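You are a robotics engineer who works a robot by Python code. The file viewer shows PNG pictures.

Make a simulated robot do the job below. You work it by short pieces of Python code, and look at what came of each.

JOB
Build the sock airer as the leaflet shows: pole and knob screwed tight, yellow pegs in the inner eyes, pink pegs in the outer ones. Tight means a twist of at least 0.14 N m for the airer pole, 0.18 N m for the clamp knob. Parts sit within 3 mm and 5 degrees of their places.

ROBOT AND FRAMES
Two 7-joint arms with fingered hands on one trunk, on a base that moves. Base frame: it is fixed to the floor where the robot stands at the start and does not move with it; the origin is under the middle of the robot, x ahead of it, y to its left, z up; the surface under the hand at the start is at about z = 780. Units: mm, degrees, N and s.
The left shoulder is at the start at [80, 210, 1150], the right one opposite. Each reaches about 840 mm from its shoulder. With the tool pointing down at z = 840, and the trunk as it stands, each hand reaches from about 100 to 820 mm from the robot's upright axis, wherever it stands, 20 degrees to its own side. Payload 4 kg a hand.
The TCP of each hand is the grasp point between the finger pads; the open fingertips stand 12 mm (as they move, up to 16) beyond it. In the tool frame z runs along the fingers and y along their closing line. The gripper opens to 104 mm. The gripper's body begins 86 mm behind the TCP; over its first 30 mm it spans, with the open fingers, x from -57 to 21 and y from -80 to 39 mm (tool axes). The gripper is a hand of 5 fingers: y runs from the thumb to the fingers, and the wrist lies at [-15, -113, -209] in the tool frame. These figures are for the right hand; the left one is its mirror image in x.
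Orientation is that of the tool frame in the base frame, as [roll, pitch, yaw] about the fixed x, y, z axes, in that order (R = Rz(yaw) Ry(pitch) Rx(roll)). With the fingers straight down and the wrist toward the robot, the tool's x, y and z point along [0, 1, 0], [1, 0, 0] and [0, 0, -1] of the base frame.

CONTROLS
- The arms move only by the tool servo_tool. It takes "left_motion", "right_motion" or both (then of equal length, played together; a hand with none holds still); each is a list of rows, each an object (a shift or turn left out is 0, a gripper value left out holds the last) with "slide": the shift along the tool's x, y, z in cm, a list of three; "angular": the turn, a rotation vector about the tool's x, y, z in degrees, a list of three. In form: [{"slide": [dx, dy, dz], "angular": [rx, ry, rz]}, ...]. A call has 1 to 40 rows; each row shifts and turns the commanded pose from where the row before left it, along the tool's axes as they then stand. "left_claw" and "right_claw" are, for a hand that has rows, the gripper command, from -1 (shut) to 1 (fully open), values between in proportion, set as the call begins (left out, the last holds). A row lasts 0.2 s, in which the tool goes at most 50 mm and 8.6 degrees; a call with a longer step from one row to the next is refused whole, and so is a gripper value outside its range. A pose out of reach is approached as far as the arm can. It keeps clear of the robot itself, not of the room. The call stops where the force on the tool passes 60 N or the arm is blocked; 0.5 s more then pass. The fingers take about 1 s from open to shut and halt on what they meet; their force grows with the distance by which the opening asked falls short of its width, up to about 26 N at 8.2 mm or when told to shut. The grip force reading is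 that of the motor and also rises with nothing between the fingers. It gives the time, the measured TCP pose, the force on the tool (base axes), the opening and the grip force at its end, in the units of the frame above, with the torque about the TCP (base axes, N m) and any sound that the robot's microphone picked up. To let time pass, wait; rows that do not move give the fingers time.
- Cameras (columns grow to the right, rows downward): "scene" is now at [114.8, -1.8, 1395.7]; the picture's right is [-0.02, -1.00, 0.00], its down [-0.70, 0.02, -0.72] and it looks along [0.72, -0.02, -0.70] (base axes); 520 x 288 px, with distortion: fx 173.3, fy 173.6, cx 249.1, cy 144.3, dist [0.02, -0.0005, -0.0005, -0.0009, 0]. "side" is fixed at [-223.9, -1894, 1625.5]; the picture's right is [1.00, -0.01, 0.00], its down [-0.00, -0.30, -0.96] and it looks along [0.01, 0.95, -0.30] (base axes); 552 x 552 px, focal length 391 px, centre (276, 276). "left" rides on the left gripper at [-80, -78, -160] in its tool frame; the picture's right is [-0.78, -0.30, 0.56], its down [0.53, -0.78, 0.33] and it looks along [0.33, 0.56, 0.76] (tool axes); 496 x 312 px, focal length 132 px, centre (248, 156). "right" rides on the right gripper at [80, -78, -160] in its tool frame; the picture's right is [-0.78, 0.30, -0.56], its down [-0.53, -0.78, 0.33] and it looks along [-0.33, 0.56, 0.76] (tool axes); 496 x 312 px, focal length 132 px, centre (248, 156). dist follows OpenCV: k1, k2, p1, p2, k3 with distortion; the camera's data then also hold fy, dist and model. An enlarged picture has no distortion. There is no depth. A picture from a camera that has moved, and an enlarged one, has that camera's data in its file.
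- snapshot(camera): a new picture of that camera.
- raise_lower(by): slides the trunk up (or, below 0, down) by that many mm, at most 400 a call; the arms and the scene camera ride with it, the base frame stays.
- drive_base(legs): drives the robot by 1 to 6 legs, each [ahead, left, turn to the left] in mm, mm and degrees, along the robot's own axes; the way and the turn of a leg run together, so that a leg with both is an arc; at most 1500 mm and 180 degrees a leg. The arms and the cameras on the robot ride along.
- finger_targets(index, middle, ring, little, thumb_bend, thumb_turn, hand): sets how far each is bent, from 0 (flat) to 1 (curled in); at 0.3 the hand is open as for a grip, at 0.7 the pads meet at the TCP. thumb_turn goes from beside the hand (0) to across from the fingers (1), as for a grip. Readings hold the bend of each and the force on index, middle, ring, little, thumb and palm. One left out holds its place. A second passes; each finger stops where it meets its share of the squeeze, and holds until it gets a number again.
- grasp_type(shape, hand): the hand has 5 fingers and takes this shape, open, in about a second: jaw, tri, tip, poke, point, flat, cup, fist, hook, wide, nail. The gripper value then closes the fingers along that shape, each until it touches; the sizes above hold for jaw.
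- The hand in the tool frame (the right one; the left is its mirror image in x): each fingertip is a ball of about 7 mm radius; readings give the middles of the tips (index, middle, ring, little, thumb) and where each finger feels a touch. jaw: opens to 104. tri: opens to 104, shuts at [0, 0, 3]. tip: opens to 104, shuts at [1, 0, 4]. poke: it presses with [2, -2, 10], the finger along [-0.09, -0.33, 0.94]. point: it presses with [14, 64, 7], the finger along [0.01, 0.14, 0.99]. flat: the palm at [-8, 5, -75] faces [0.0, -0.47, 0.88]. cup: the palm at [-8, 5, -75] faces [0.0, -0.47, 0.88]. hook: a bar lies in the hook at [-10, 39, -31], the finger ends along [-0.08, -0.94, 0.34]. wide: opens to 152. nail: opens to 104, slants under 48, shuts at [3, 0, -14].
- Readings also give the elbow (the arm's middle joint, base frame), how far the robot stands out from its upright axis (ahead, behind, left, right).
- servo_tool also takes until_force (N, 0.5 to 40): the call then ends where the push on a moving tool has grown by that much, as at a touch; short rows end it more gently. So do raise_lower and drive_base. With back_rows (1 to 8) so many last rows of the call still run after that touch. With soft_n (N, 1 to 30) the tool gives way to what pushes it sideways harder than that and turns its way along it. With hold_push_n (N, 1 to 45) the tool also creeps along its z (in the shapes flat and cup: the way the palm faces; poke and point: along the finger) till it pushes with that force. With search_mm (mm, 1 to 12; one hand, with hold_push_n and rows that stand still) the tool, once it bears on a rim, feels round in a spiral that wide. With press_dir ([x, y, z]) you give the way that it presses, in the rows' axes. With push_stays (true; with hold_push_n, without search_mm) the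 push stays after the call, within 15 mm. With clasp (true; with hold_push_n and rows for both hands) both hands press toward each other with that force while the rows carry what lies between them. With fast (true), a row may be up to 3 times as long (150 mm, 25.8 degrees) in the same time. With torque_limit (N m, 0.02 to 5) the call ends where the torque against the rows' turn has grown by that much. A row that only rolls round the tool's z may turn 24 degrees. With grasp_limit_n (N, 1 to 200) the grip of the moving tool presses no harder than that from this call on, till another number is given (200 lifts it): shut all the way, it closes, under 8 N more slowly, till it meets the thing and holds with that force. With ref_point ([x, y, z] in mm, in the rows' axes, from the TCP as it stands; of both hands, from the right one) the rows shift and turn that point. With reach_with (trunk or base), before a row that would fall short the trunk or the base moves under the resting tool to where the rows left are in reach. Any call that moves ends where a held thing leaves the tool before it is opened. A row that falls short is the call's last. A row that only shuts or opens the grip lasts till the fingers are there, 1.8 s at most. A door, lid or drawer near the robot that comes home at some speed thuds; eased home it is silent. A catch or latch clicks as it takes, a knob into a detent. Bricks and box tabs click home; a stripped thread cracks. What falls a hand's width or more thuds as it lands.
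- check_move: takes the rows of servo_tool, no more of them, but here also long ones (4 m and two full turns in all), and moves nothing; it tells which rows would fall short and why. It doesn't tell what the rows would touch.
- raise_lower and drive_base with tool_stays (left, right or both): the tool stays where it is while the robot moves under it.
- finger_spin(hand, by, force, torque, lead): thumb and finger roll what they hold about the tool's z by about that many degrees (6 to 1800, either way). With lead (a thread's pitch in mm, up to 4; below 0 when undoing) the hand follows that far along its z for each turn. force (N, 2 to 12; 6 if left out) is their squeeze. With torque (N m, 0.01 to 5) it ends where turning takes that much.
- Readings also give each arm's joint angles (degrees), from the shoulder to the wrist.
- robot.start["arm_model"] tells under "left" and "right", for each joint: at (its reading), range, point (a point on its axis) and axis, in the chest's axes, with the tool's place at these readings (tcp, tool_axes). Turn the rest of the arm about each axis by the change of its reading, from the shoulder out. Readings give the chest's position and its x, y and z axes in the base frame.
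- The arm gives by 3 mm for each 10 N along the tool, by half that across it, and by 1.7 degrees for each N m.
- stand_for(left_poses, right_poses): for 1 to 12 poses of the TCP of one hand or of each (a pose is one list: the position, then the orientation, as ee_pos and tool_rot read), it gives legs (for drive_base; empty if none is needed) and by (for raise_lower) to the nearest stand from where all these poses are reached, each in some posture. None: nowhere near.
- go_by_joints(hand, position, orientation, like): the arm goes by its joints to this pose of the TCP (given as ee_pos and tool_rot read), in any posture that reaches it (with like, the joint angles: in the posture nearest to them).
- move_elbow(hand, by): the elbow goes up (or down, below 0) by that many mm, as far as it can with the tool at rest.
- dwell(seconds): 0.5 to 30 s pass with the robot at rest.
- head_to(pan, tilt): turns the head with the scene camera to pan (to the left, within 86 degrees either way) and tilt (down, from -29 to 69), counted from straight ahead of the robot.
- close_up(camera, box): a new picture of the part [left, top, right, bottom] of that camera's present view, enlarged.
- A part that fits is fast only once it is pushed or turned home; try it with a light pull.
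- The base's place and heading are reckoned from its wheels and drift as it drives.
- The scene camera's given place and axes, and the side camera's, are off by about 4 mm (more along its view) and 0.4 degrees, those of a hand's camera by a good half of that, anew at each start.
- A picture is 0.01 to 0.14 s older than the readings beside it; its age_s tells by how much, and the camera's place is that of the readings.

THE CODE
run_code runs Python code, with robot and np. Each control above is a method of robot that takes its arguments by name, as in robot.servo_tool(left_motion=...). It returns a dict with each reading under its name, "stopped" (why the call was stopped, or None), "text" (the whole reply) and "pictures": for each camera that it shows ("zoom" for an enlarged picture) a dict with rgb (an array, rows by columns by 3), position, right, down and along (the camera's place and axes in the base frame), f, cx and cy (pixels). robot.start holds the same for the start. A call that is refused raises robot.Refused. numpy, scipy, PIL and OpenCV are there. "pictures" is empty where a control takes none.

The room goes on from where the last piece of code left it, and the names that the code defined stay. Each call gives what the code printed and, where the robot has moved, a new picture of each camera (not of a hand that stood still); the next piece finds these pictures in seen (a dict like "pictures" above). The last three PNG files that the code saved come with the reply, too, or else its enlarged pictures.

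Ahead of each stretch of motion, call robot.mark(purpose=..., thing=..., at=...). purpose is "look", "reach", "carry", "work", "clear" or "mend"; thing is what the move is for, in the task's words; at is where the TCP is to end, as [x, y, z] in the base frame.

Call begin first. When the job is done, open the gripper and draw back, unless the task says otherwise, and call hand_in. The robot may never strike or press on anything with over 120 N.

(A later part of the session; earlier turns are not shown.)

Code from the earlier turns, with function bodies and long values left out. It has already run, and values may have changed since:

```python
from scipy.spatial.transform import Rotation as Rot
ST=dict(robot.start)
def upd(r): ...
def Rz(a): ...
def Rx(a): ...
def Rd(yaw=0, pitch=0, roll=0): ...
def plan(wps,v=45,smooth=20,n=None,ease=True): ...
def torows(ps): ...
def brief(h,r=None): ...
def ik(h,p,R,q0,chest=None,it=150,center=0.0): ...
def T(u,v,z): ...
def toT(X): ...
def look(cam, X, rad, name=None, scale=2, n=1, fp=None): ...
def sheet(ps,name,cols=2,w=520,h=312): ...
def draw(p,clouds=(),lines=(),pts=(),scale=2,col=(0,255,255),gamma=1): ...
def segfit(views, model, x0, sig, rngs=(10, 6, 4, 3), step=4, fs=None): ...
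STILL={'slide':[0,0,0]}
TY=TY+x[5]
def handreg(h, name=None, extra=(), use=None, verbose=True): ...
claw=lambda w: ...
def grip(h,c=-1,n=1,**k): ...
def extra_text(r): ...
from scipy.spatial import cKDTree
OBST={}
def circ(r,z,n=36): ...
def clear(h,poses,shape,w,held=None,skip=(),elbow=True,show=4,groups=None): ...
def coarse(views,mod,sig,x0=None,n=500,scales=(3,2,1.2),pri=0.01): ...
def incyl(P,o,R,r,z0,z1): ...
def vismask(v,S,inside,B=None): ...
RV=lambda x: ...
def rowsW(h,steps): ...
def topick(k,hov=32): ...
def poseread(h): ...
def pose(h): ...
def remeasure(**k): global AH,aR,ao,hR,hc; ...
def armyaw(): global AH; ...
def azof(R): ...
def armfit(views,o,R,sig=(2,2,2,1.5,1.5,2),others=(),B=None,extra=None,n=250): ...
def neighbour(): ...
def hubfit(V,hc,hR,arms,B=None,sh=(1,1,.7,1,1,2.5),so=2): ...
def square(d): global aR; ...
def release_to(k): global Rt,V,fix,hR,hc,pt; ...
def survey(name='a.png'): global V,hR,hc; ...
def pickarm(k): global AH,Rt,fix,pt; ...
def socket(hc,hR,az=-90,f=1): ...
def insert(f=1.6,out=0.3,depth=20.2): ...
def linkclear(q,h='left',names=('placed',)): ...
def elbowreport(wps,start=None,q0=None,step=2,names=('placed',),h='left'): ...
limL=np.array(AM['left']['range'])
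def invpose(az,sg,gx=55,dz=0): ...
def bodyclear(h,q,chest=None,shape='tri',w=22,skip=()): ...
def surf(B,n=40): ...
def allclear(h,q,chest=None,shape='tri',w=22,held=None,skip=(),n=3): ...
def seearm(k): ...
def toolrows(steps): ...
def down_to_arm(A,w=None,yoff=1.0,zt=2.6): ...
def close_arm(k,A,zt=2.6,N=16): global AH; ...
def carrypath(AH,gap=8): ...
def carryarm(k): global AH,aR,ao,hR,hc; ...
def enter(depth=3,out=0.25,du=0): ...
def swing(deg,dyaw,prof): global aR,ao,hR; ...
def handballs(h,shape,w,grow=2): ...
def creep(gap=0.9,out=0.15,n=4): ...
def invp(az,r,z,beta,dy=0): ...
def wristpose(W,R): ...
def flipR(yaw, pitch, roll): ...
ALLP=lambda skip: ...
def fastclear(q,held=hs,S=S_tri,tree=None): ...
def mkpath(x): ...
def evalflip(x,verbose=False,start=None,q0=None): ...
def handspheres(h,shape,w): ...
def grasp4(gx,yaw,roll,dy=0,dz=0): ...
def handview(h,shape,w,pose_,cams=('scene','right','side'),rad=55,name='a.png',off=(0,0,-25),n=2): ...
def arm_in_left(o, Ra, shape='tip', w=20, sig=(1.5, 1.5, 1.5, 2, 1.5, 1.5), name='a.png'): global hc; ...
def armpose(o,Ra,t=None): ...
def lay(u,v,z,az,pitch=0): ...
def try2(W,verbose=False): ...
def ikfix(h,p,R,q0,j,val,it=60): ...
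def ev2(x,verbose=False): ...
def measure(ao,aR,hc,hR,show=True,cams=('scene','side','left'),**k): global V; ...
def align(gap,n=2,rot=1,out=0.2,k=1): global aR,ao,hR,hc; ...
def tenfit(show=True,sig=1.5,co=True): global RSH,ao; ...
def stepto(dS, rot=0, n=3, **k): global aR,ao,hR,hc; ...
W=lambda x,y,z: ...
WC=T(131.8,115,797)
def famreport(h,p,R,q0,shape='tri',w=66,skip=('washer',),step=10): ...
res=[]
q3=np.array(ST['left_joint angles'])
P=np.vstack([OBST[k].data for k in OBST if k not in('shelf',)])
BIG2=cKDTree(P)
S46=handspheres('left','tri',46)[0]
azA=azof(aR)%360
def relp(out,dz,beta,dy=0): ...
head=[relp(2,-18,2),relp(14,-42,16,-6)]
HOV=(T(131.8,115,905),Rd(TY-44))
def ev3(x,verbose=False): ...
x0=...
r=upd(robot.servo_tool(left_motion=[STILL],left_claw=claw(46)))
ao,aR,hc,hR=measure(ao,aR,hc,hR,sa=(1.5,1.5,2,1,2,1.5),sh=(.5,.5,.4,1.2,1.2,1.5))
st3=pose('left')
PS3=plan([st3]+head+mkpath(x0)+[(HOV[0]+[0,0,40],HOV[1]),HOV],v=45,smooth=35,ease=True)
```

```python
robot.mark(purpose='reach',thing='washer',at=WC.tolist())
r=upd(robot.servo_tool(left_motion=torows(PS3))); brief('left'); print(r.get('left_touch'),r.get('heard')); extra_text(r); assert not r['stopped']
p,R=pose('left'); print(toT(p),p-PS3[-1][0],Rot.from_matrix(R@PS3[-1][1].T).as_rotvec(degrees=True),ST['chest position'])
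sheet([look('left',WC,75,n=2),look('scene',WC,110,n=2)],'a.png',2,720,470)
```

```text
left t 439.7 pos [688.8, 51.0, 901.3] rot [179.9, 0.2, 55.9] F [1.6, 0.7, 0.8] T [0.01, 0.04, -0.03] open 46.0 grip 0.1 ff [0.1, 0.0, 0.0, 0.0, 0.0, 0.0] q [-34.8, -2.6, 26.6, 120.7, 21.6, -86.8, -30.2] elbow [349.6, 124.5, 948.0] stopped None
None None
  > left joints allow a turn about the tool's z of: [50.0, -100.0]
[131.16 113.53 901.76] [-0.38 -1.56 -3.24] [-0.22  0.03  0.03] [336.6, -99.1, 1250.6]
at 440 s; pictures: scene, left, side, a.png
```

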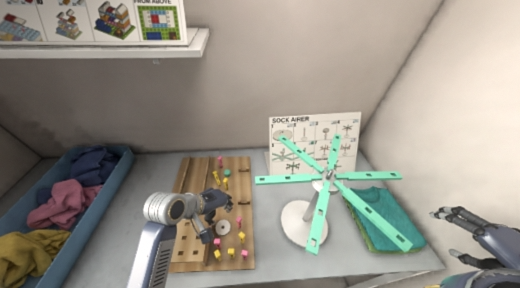

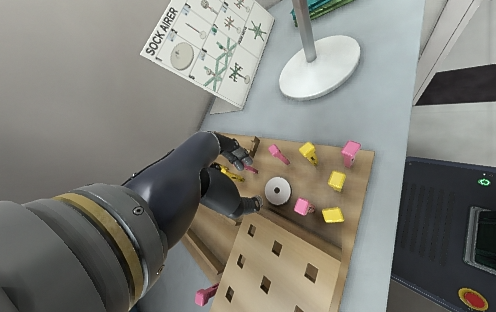

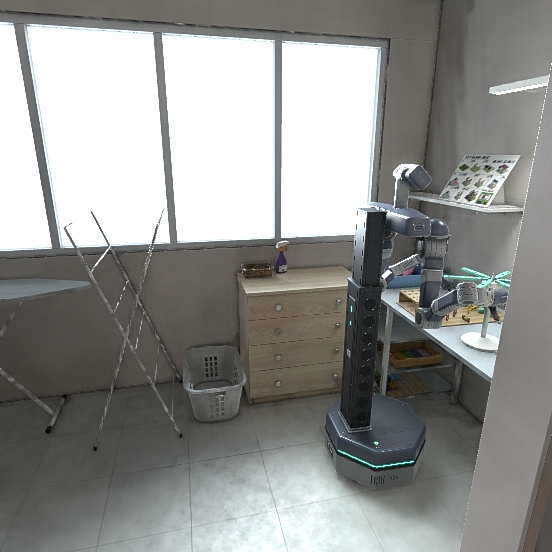

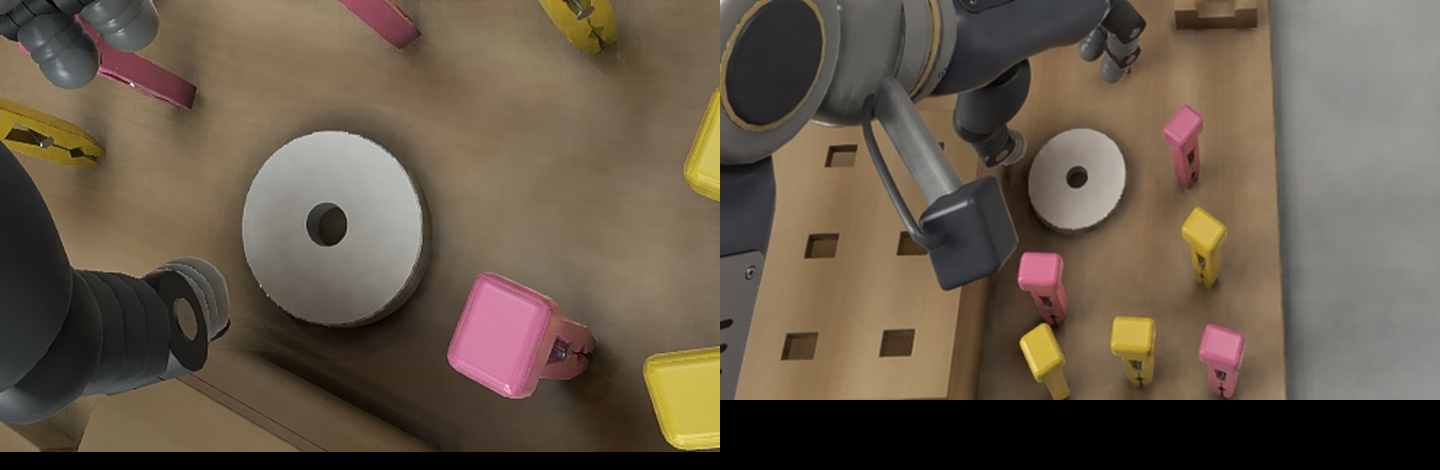

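```python
r=upd(robot.grasp_type(shape='tip',hand='left')); brief('left'); print(r['left_fingertips'])
def washerfit(c,views,R=np.eye(3),sig=(3,3,2),tilt=0.01,B=None,name=None,rad=28,co=True):
    # c: centre of the top face
    S=np.array(circ(rad,0,48)+circ(6.5,0,16)); S2=np.array(circ(rad,-10,48)); M={}
    for v in views:
        A=np.vstack([S,S2]); k=vismask(v,A@R.T+c,lambda P:incyl(P,c,R,rad-0.3,-9.9,-0.1)&~incyl(P,c,R,6.7,-11,1),B); M[id(v)]=A[k]
    mod=lambda x,v:M[id(v)]@(RV([x[3],x[4],0])@R).T+c+x[:3]
    sg=list(sig)+[tilt]*2; x=coarse(views,mod,sg,n=200) if co else np.zeros(5); x,info=segfit(views,mod,x,sg,rngs=(5,3,3),step=3)
    if name: sheet([draw(v,lines=mod(x,v),scale=1.5) for v in views],name,2,720,470)
    return c+x[:3],RV([x[3],x[4],0])@R,info
p,R=pose('left'); Bh=handballs('left','tip',104)
vL=look('left',WC,45,n=2); vS=look('scene',WC,45,n=2)
cS,_,i1=washerfit(T(131.8,115,796),[vS],sig=(2,2,0.1),B=Bh); cL,_,i2=washerfit(T(131.8,115,796),[vL],sig=(3,3,2),B=Bh,name='a.png'); print(toT(cS),i1,toT(cL),i2)
pt,Rt,fix=handreg('left')
```

```text
left t 440.6 pos [688.8, 50.9, 901.3] rot [179.9, 0.2, 55.9] F [0.3, -0.3, -0.5] T [0.0, -0.01, 0.03] open 94.1 grip 0.0 ff [0.0, 0.1, 0.0, 0.0, 0.1, 0.0] q [-34.8, -2.6, 26.6, 120.7, 21.6, -86.8, -30.2] elbow [349.6, 124.5, 948.0] stopped None
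[[-0.6, 56.0, 2.9], [9.6, -3.7, -45.0], [24.5, -7.6, -55.0], [37.0, -9.2, -62.8], [-0.3, -58.1, 1.6]]
[131.89 115.06 796.01] {'n': [127], 'med': 0.51, 'sd': array([0.1 , 0.09, 0.11, 0.01, 0.01])} [130.81 114.56 795.12] {'n': [167], 'med': 0.43, 'sd': array([0.19, 0.08, 0.45, 0.01, 0.01])}
left true-read [ 1.24  0.51 -0.66] [0.07 0.   0.01] in tool [1.12 0.74 0.66] {'n': [454, 407, 310, 197, 198], 'med': 0.28, 'sd': array([0.07, 0.06, 0.1 , 0.03, 0.06, 0.02])}
at 443 s; pictures: scene, left, side, a.png
```

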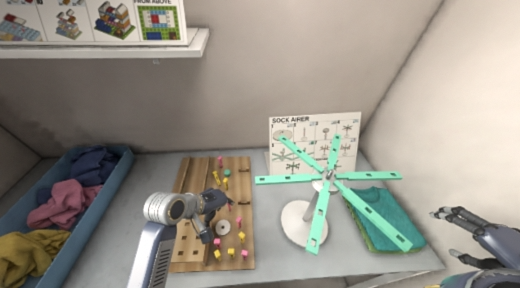

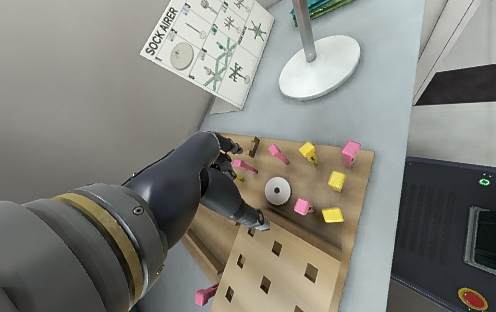

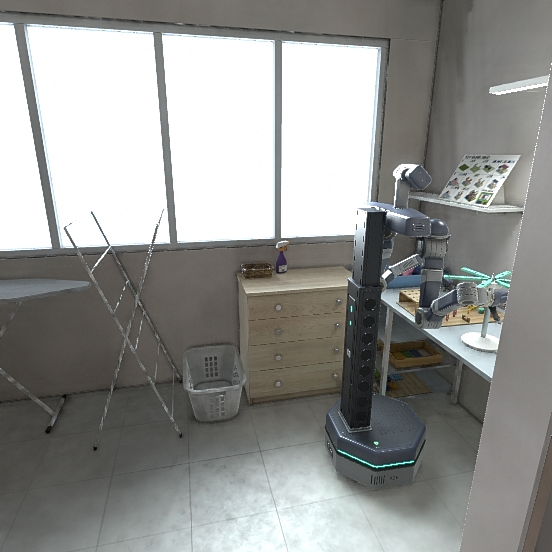

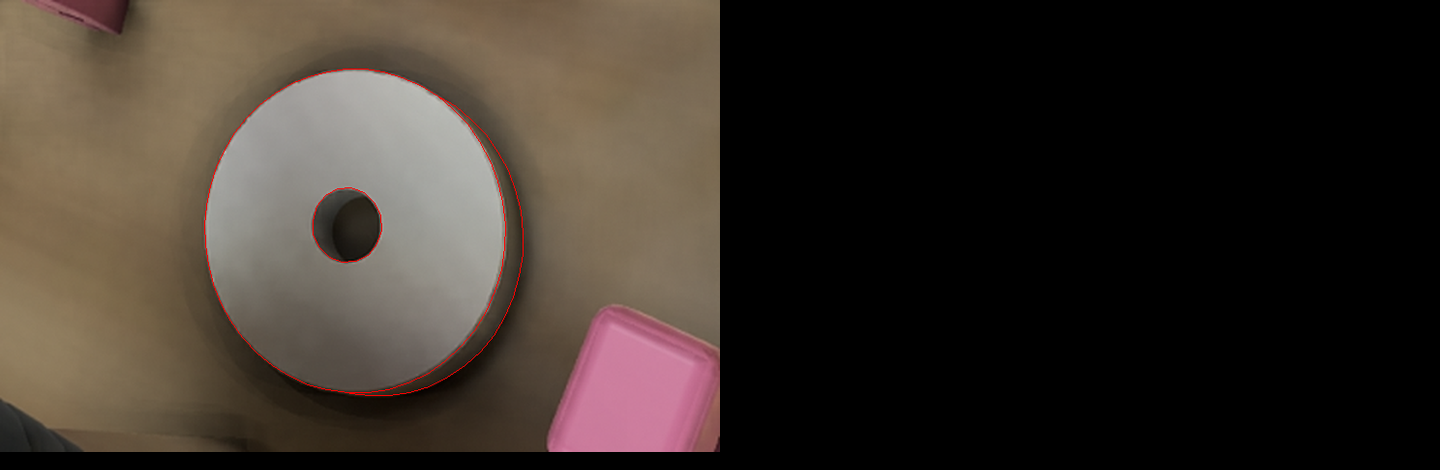

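```python
Rg=Rd(TY-45,0,1); pg=cL+Rg[:,1]*1.2; pg[2]=797
p,R=pose('left'); 
seq=[(p,R)]+[(np.r_[pg[:2]*f+p[:2]*(1-f),z],Rg) for f,z in ((0.3,899),(0.7,892),(1,878),(1,858),(1,838),(1,825),(1,820))]
print(clear('left',[(a+[1.2,.5,0],b) for a,b in seq[2:]]+[(pg+[1.2,.5,0],Rg)],'tip',64,skip=('washer','table'),elbow=False,show=0)[:5])
r=upd(robot.servo_tool(left_motion=torows(seq),left_claw=claw(64))); brief('left'); print(r['left_fingertips'],r.get('left_touch'))
p,R=pose('left'); Bh=handballs('left','tip',64)
vL=look('left',cL,40,n=2); cL,_,i2=washerfit(cL,[vL],sig=(3,3,2),B=Bh,name='b.png'); print(toT(cL),i2,'in tool',R.T@(cL-p))
sheet([look('left',p+[0,0,20],70,n=2),look('scene',p+[0,0,20],70,n=2),look('side',p+[0,0,20],70,n=2),look('right',p+[0,0,20],70,n=2)],'a.png',2,720,470)
```

```text
[('rack', (6.6, 'thumb', 6)), ('P4', (12.4, 'curled', 6)), ('P3', (12.5, 'index', 6)), ('P2', (12.8, 'thumb', 6)), ('Y4', (35.8, 'curled', 6))]
left t 446.6 pos [688.9, 52.0, 820.1] rot [-180.0, -1.2, 54.9] F [-0.5, 0.2, 1.0] T [-0.02, 0.01, 0.0] open 67.8 grip 0.1 ff [0.1, 0.0, 0.1, 0.0, 0.0, 0.1] q [-35.5, -10.6, 23.3, 109.8, 23.1, -67.9, -34.0] elbow [310.0, 144.5, 954.7] stopped None
[[-0.5, 39.3, 4.2], [9.9, -4.1, -47.3], [24.5, -7.6, -55.0], [36.4, -8.1, -61.9], [-0.6, -40.4, 3.2]] None
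[130.16 115.13 795.01] {'n': [144], 'med': 0.67, 'sd': array([0.31, 0.09, 0.48, 0.01, 0.01])} in tool [-0.53 -2.37 25.79]
at 447 s; pictures: scene, left, side, b.png, a.png
```

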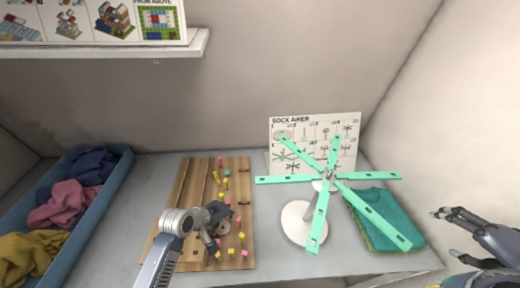

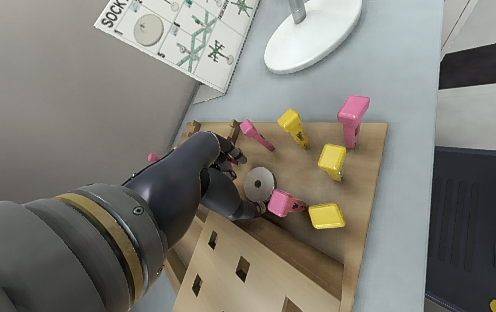

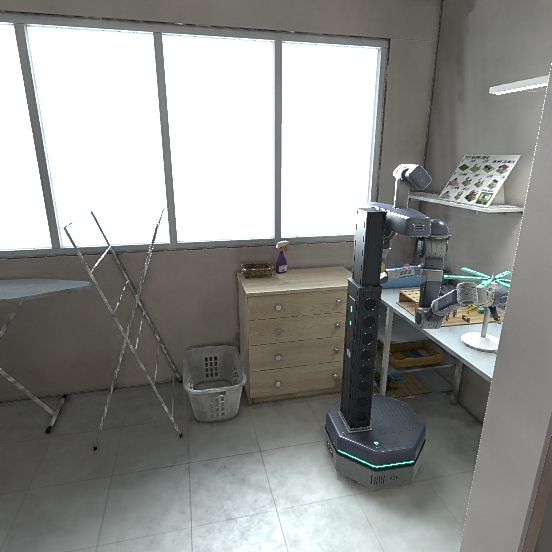

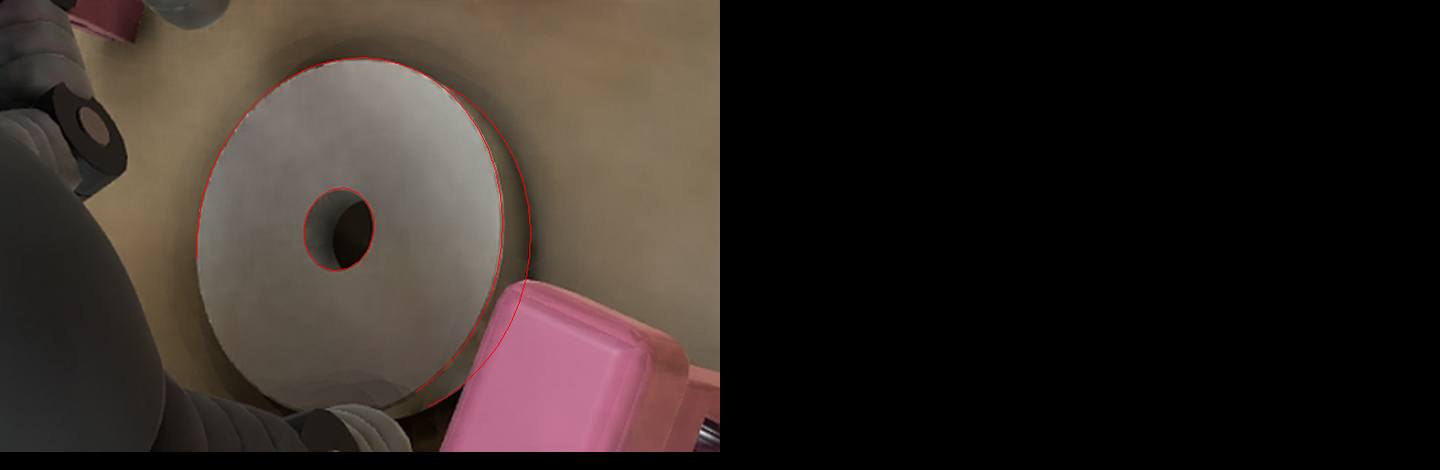

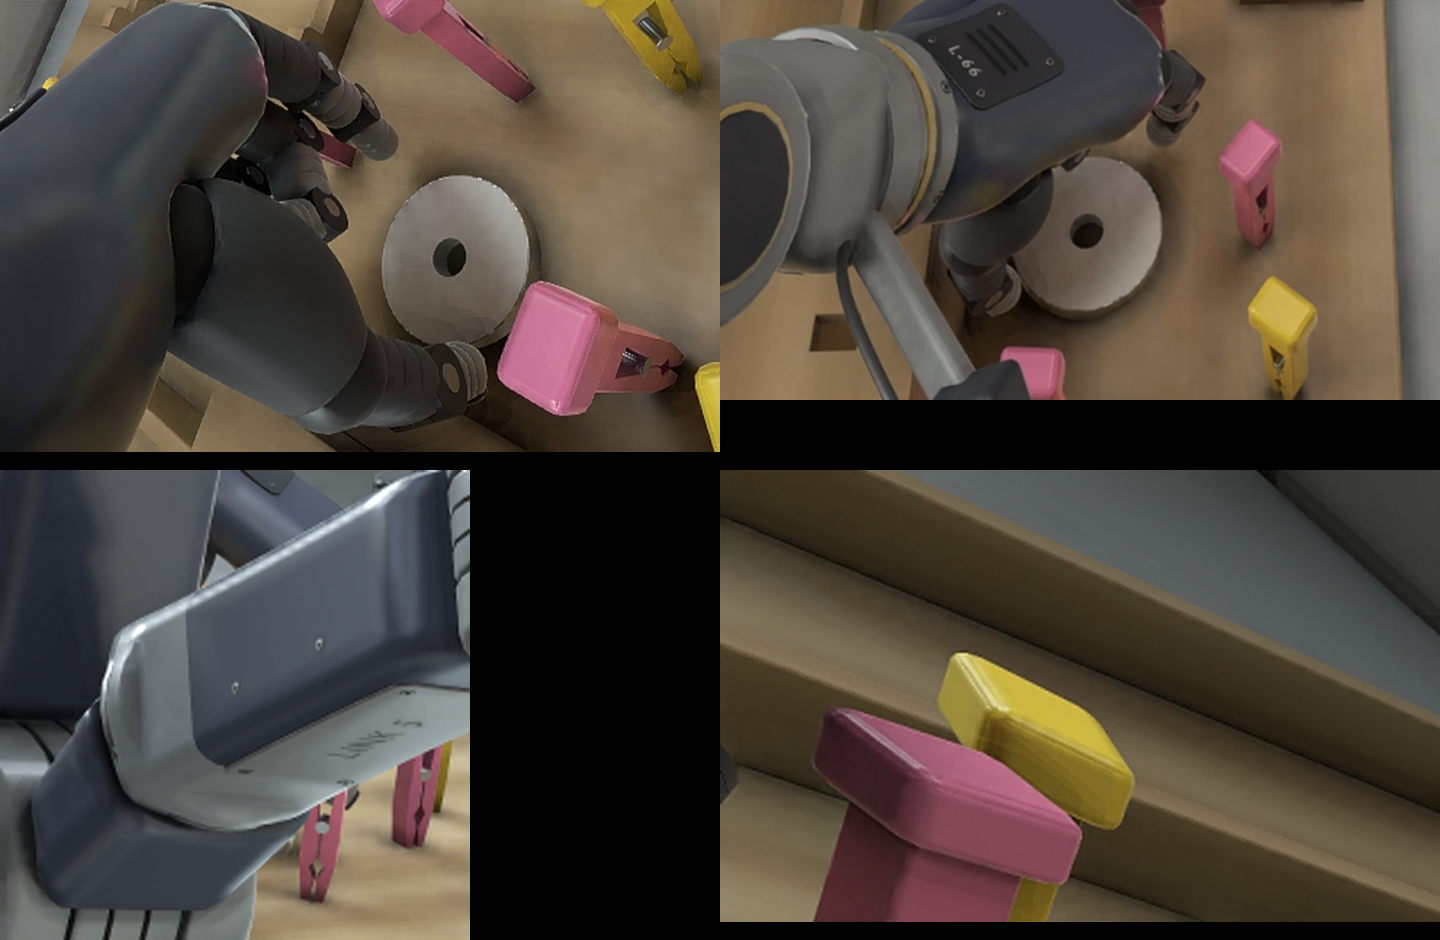

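```python
p,R=pose('left'); d=Rz(-TY)@(R[:,1]*-1.0)
r=upd(robot.servo_tool(left_motion=rowsW('left',[d*0.5+[0,0,-4.5],d*0.5+[0,0,-4.8],(0,0,-4.8),(0,0,-4),(0,0,-2.5),(0,0,-1.5),(0,0,-1),(0,0,-1),(0,0,-1),(0,0,-1)]),until_force=2)); brief('left'); print(r['left_fingertips'],r.get('left_touch'))
p,R=pose('left'); print(toT(p)); Bh=handballs('left','tip',64)
vL=look('left',cL,40,n=2); cL,_,i2=washerfit(cL,[vL],sig=(2,2,1),B=Bh,name='b.png'); print(toT(cL),i2,'in tool',R.T@(cL-p))
sheet([look('left',p+[0,0,10],55,n=2),look('scene',p+[0,0,20],70,n=2)],'a.png',2,720,470)
```

```text
left t 448.6 pos [687.9, 50.6, 799.4] rot [179.9, -1.2, 54.9] F [0.4, 0.2, 0.2] T [-0.04, -0.03, -0.01] open 52.1 grip 11.8 ff [8.1, 0.1, 0.0, 0.0, 7.7, 0.0] q [-39.1, -12.0, 25.7, 106.7, 24.0, -63.5, -34.2] elbow [304.9, 153.3, 955.9] stopped stopped in row 7 (left hand): the force on the tool changed by as much as was asked; the commanded pose now lies on the row's line, as far along as the tool got
[[-0.5, 31.0, 4.1], [9.2, -2.6, -49.9], [25.5, -7.1, -58.4], [36.5, -7.5, -63.9], [-0.2, -32.7, 2.6]] [[-1.8, 26.7, 3.6], None, None, None, [-0.6, -27.9, 3.8]]
[131.65 112.29 800.95]
[131.06 112.58 796.79] {'n': [99], 'med': 0.39, 'sd': array([0.59, 0.08, 0.93, 0.01, 0.01])} in tool [-0.3  -0.63  4.15]
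at 449 s; pictures: scene, left, side, b.png, a.png
```

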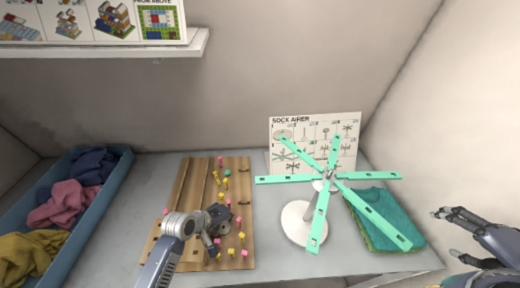

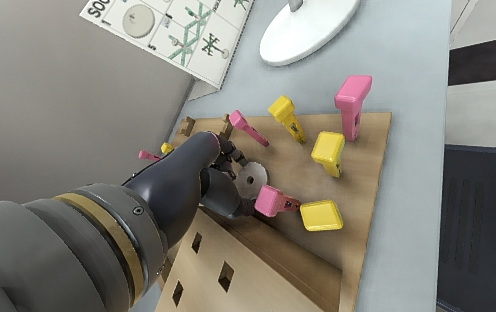

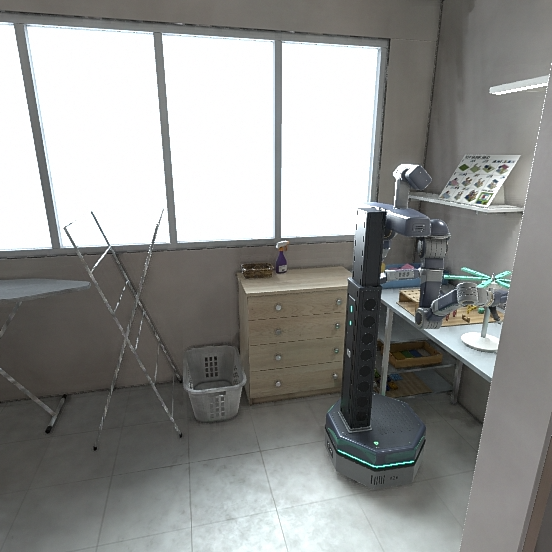

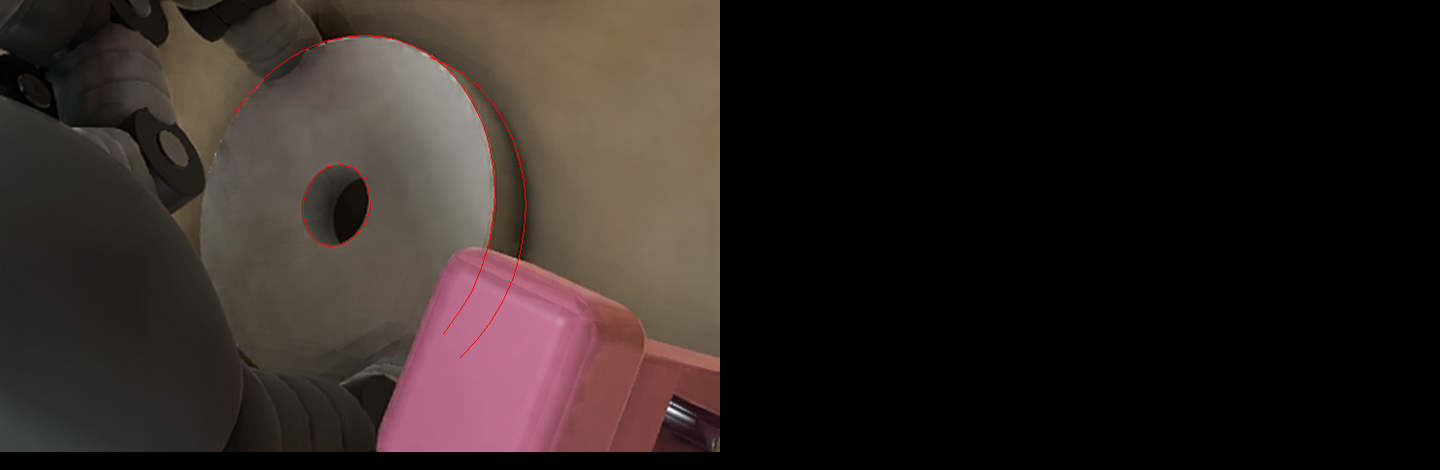

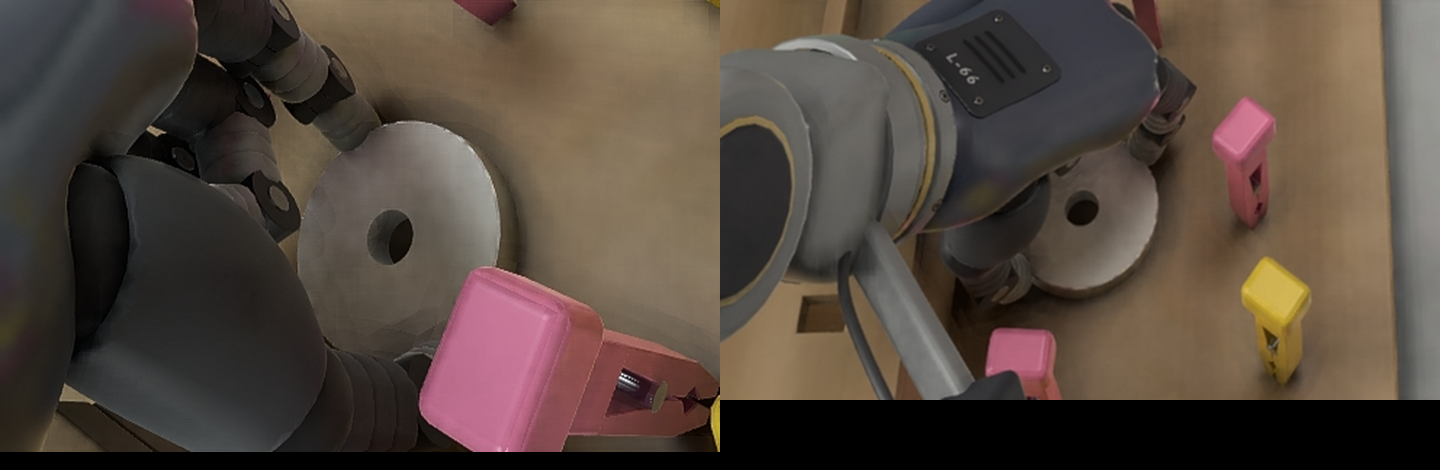

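```python
r=upd(robot.servo_tool(left_motion=[STILL],left_claw=claw(66))); brief('left'); print(r['left_fingertips'],r.get('left_touch'))
pb=pose('left')[0]
r=upd(robot.servo_tool(left_motion=rowsW('left',[(0,0,-1.5),(0,0,-1),(0,0,-1),(0,0,-0.8),(0,0,-0.8),(0,0,-0.8)]),until_force=2)); brief('left'); print(r['left_fingertips'],r.get('left_touch'))
p,R=pose('left'); print(toT(p),p-pb); Bh=handballs('left','tip',64)
vL=look('left',cL,40,n=2); cL,_,i2=washerfit(cL,[vL],sig=(2,2,1.5),B=Bh,name='b.png'); print(toT(cL),i2,'in tool',R.T@(cL-p))
sheet([look('left',p+[0,0,10],55,n=2),look('scene',p+[0,0,20],70,n=2)],'a.png',2,720,470)
```

```text
left t 449.8 pos [687.9, 50.6, 799.5] rot [179.9, -1.2, 54.9] F [0.4, -0.2, 0.4] T [0.01, 0.0, 0.03] open 66.3 grip 0.1 ff [0.0, 0.1, 0.0, 0.0, 0.0, 0.0] q [-39.1, -12.0, 25.7, 106.7, 24.0, -63.6, -34.2] elbow [304.9, 153.3, 955.9] stopped None
[[-0.1, 40.4, 3.4], [8.7, -4.4, -47.6], [24.5, -6.8, -55.1], [36.2, -8.0, -62.7], [0.6, -40.4, 3.3]] None
left t 450.8 pos [687.6, 50.8, 799.1] rot [179.9, -1.2, 54.9] F [1.3, -0.5, -0.9] T [0.03, 0.01, 0.03] open 67.1 grip 0.1 ff [0.1, 0.0, 0.0, 0.1, 0.1, 0.0] q [-39.1, -12.1, 25.6, 106.7, 24.0, -63.5, -34.2] elbow [304.9, 153.3, 955.9] stopped stopped in row 3 (left hand): the force on the tool changed by as much as was asked; the commanded pose now lies on the row's line, as far along as the tool got
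[[-0.1, 40.4, 3.4], [8.6, -2.4, -47.2], [24.5, -6.8, -55.1], [36.2, -8.0, -62.7], [0.6, -40.4, 3.3]] None
[131.57 112.41 800.65] [-0.2  0.2 -0.4]
[131.15 112.5  796.65] {'n': [97], 'med': 0.49, 'sd': array([0.46, 0.08, 0.69, 0.01, 0.01])} in tool [-0.32 -0.36  3.99]
at 451 s; pictures: scene, left, side, b.png, a.png
```

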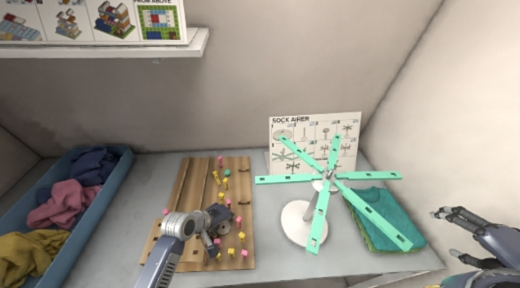

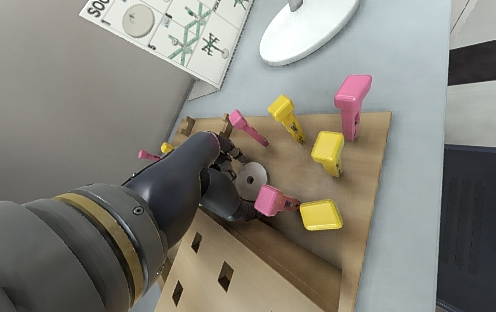

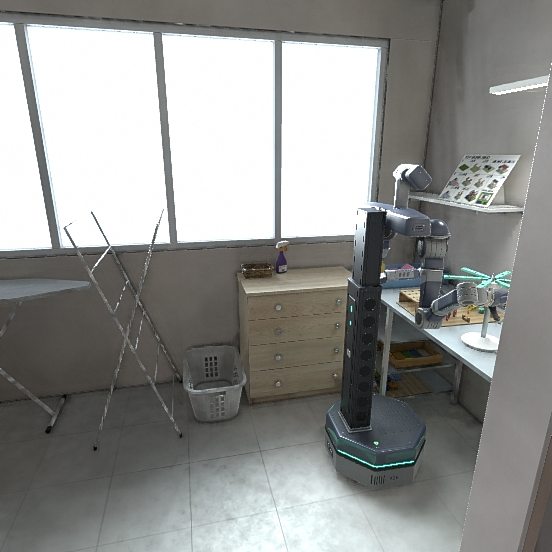

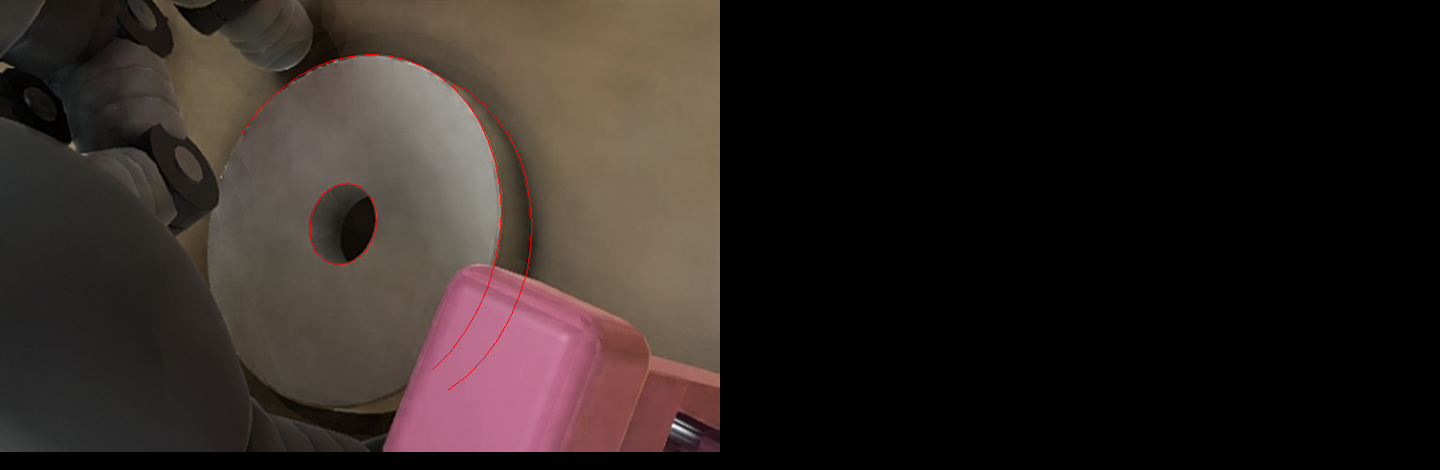

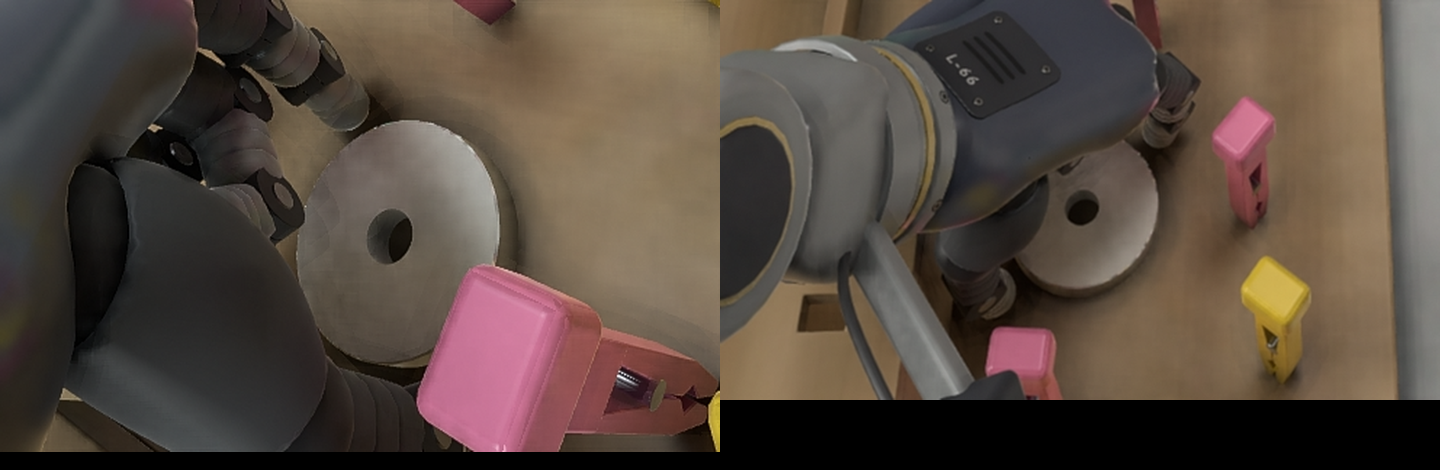

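```python
p,R=pose('left'); R1=R@Rx(1.7); print('index lower by',(R1@[0,80,0]-R@[0,80,0])[2])
piv=np.array([0,-40,12.]); p1=p+R@piv-R1@piv+[0,0,-1.0]
r=upd(robot.servo_tool(left_motion=torows(plan([(p,R),(p1,R1)],n=2))+[STILL]*2)); brief('left'); print(r['left_fingertips'],r.get('left_touch'),r.get('left_mean force')); print(pose('left')[0]-p)
```

```text
index lower by -2.3728368506666606
left t 451.7 pos [687.8, 50.3, 799.6] rot [-179.0, -1.2, 54.9] F [-0.7, 0.1, 5.2] T [-0.1, -0.15, -0.01] open 66.7 grip 0.0 ff [4.6, 0.0, 0.0, 0.0, 0.1, 0.0] q [-39.2, -11.0, 25.6, 106.5, 22.9, -65.2, -33.6] elbow [308.9, 150.9, 957.1] stopped None
[[-0.1, 40.4, 3.4], [8.6, -2.4, -47.2], [24.5, -6.8, -55.1], [36.2, -8.0, -62.7], [0.6, -40.4, 3.3]] [[-3.0, 44.2, 12.1], None, None, None, None] [-0.6, 0.06, 4.35]
[0.7  0.8  0.03]
at 452 s; pictures: scene, side
```

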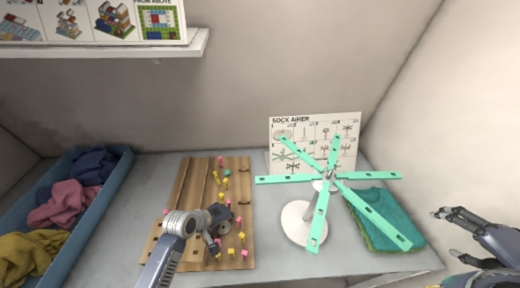

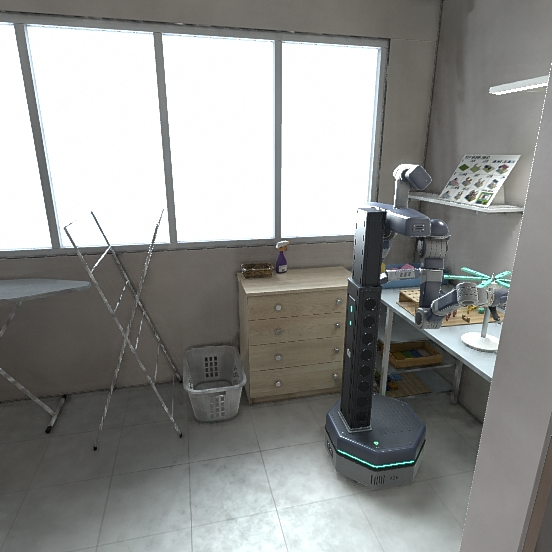

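```python
p,R=pose('left'); R1=R@Rx(-1.9); piv=np.array([0,44,12.]); p1=p+R@piv-R1@piv+[0,0,0.3]
r=upd(robot.servo_tool(left_motion=torows(plan([(p,R),(p1,R1)],n=2))+[STILL]*2)); brief('left'); print(r['left_fingertips'],r.get('left_touch'),r.get('left_mean force')); print(pose('left')[0]-p)
r=grip('left',-1,n=1,grasp_limit_n=8)
p,R=pose('left'); Bh=handballs('left','tip',54)
vL=look('left',cL,40,n=2); cL,_,i2=washerfit(cL,[vL],sig=(2,2,1.5),B=Bh,name='b.png'); print(toT(cL),i2,'in tool',R.T@(cL-p))
```

```text
left t 452.6 pos [689.5, 51.9, 799.7] rot [179.7, -1.1, 54.9] F [1.2, -0.3, 4.9] T [0.05, 0.11, 0.03] open 66.7 grip 0.1 ff [0.9, 0.0, 0.0, 0.0, 4.0, 0.0] q [-38.9, -12.1, 25.6, 106.6, 24.5, -63.2, -34.5] elbow [306.9, 152.8, 956.3] stopped None
[[-0.1, 40.4, 3.4], [8.6, -2.4, -47.2], [24.5, -6.8, -55.1], [36.2, -8.0, -62.7], [0.6, -40.4, 3.3]] [[-2.4, 45.0, 12.3], None, None, None, [-4.5, -46.5, 10.7]] [-0.07, 0.0, 5.39]
[-0.3  -0.45 -2.4 ]
left t 453.3 pos [689.4, 51.9, 799.9] rot [179.8, -1.0, 54.9] F [-0.3, 0.8, 4.6] T [0.02, 0.03, 0.02] open 59.5 grip 0.1 ff [2.3, 0.0, 0.0, 0.0, 3.2, 0.0] q [-38.9, -12.1, 25.6, 106.6, 24.5, -63.2, -34.5] elbow [306.9, 152.8, 956.3] stopped None
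[[-0.3, 36.6, 4.4], [8.6, -2.4, -47.2], [24.5, -6.8, -55.1], [36.2, -8.0, -62.7], [-0.2, -38.1, 3.0]] [[-3.2, 38.7, 11.5], None, None, None, [-4.0, -43.6, 11.3]]
  > left joints allow a turn about the tool's z of: [80.0, -130.0]
[130.89 112.86 795.52] {'n': [85], 'med': 0.37, 'sd': array([0.51, 0.08, 0.8 , 0.01, 0.01])} in tool [-0.39 -0.57  2.57]
at 453 s; pictures: scene, left, side, b.png
```

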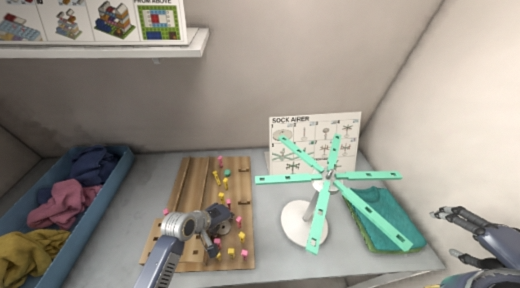

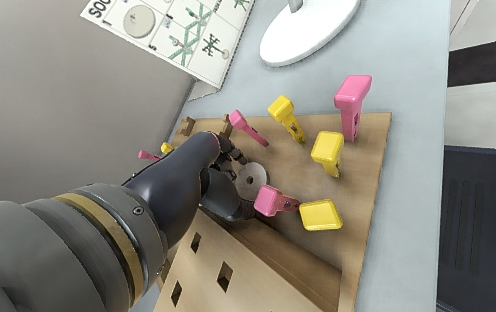

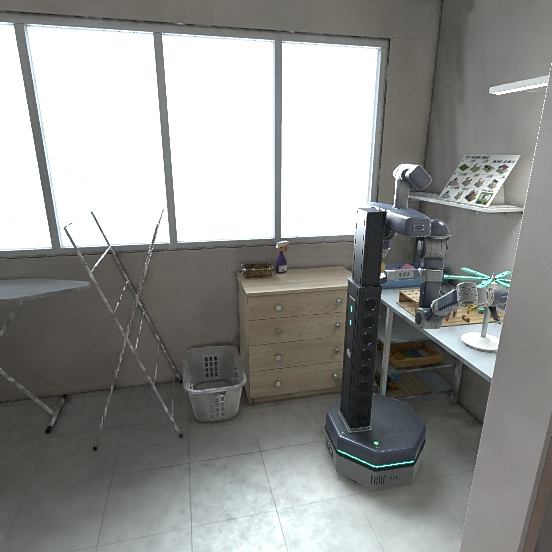

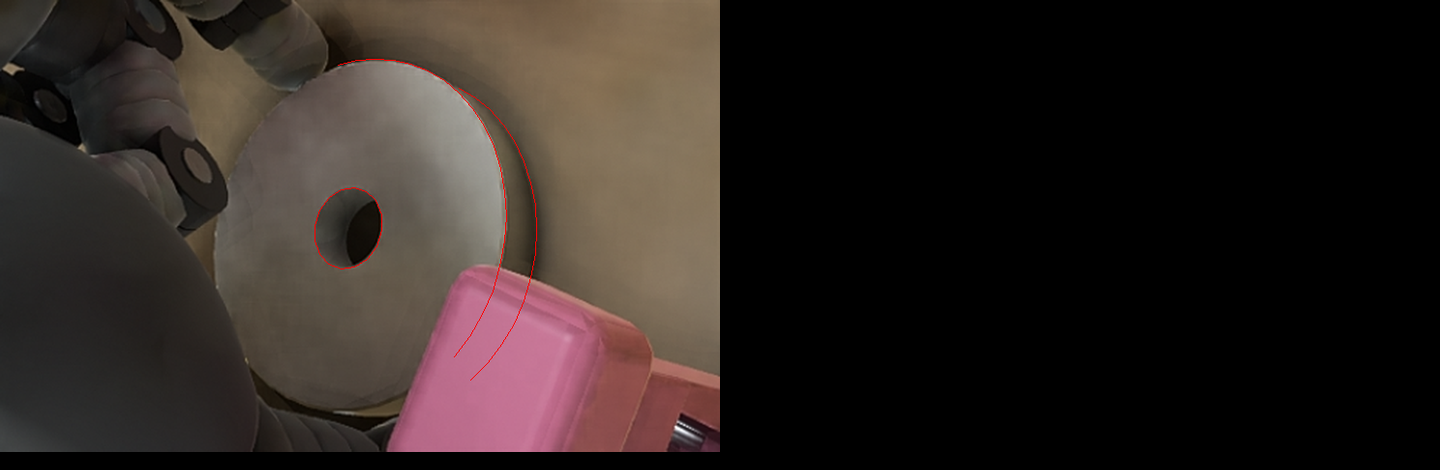

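```python
r=upd(robot.servo_tool(left_motion=[STILL]*3,left_claw=-1)); brief('left'); print(r['left_fingertips'],r.get('left_touch'),r.get('left_mean force'))
```

```text
left t 454.4 pos [689.2, 52.2, 800.0] rot [179.8, -1.1, 54.8] F [-0.3, 0.7, 6.3] T [0.09, 0.17, 0.01] open 50.4 grip 7.3 ff [7.3, 0.0, 0.1, 0.1, 11.8, 0.1] q [-38.9, -12.1, 25.6, 106.6, 24.4, -63.4, -34.5] elbow [305.4, 153.3, 958.0] stopped None
[[-1.1, 28.7, 3.9], [9.0, -3.1, -50.1], [25.1, -6.7, -58.6], [36.4, -7.8, -63.7], [-0.1, -34.6, 3.0]] [[-1.0, 25.9, 5.2], None, None, None, [-0.9, -34.6, 7.2]] [-0.14, -0.32, 5.46]
at 454 s; pictures: scene, left, side
```

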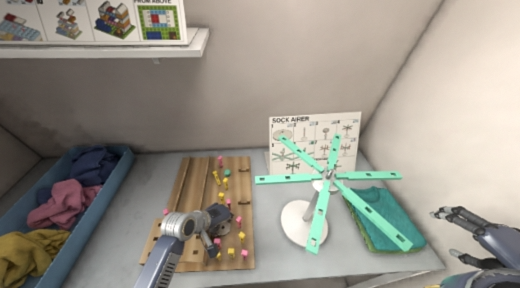

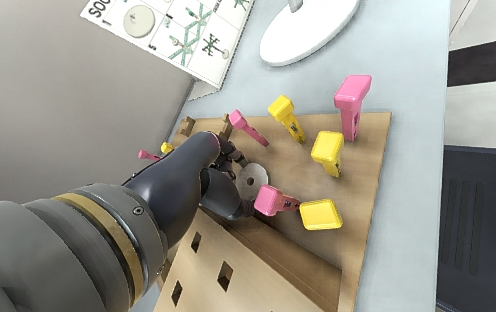

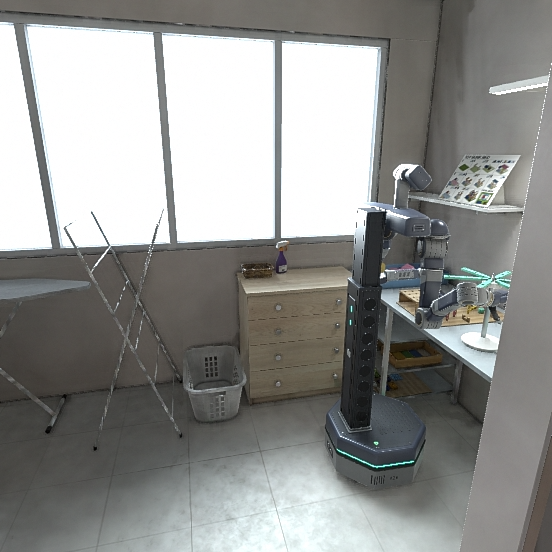

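```python
robot.mark(purpose='carry',thing='washer onto the spindle',at=T(146.5,-202.5,1108).tolist())
p0,R=pose('left'); tW=R.T@(cL-p0)
r=upd(robot.servo_tool(left_motion=rowsW('left',[(0,0,3),(0,0,6),(0,0,8),(0,0,5)])+[STILL])); brief('left'); print(r['left_fingertips'],r.get('left_touch'),r.get('heard'))
p,R=pose('left'); print(Rz(-TY)@(p-p0)); Bh=handballs('left','tip',52)
def washer_in_hand(tW,RW=None,name='b.png',sig=(2,2,2),tilt=4):
    p,R=pose('left'); RW=R@RW if RW is not None else np.eye(3); c=p+R@tW
    v=look('left',c,36,n=2); c,RW,i2=washerfit(c,[v],R=RW,sig=sig,tilt=tilt,B=handballs('left','tip',52),name=name); t=R.T@(c-p); print('washer in tool',t,'normal in tool',R.T@RW[:,2],'world',Rz(-TY)@RW[:,2],i2['n'],i2['med'],i2['sd']); return t,R.T@RW
tW,RWt=washer_in_hand(tW+[0,-2.5,0])
```

```text
left t 455.7 pos [689.3, 52.6, 818.3] rot [179.7, -1.1, 54.8] F [-0.2, -1.3, 0.1] T [0.0, -0.03, -0.03] open 48.6 grip 7.8 ff [7.0, 0.0, 0.0, 0.0, 7.0, 0.0] q [-38.5, -11.2, 26.1, 109.7, 24.0, -67.3, -33.7] elbow [310.9, 147.5, 955.7] stopped None
[[-0.3, 30.0, 4.8], [8.0, -2.1, -58.6], [25.1, -4.6, -64.5], [36.1, -4.9, -69.3], [-0.1, -34.6, 3.0]] [[-0.5, 24.1, 3.6], None, None, None, [0.5, -28.9, 2.1]] None
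[ 0.23  0.61 20.34]
washer in tool [ 0.18 -1.8   4.83] normal in tool [-0.01  0.03 -1.  ] world [-0.01 -0.04  1.  ] [131] 0.53 [0.46 0.08 0.75 0.65 0.63]
at 456 s; pictures: scene, left, side, b.png
```

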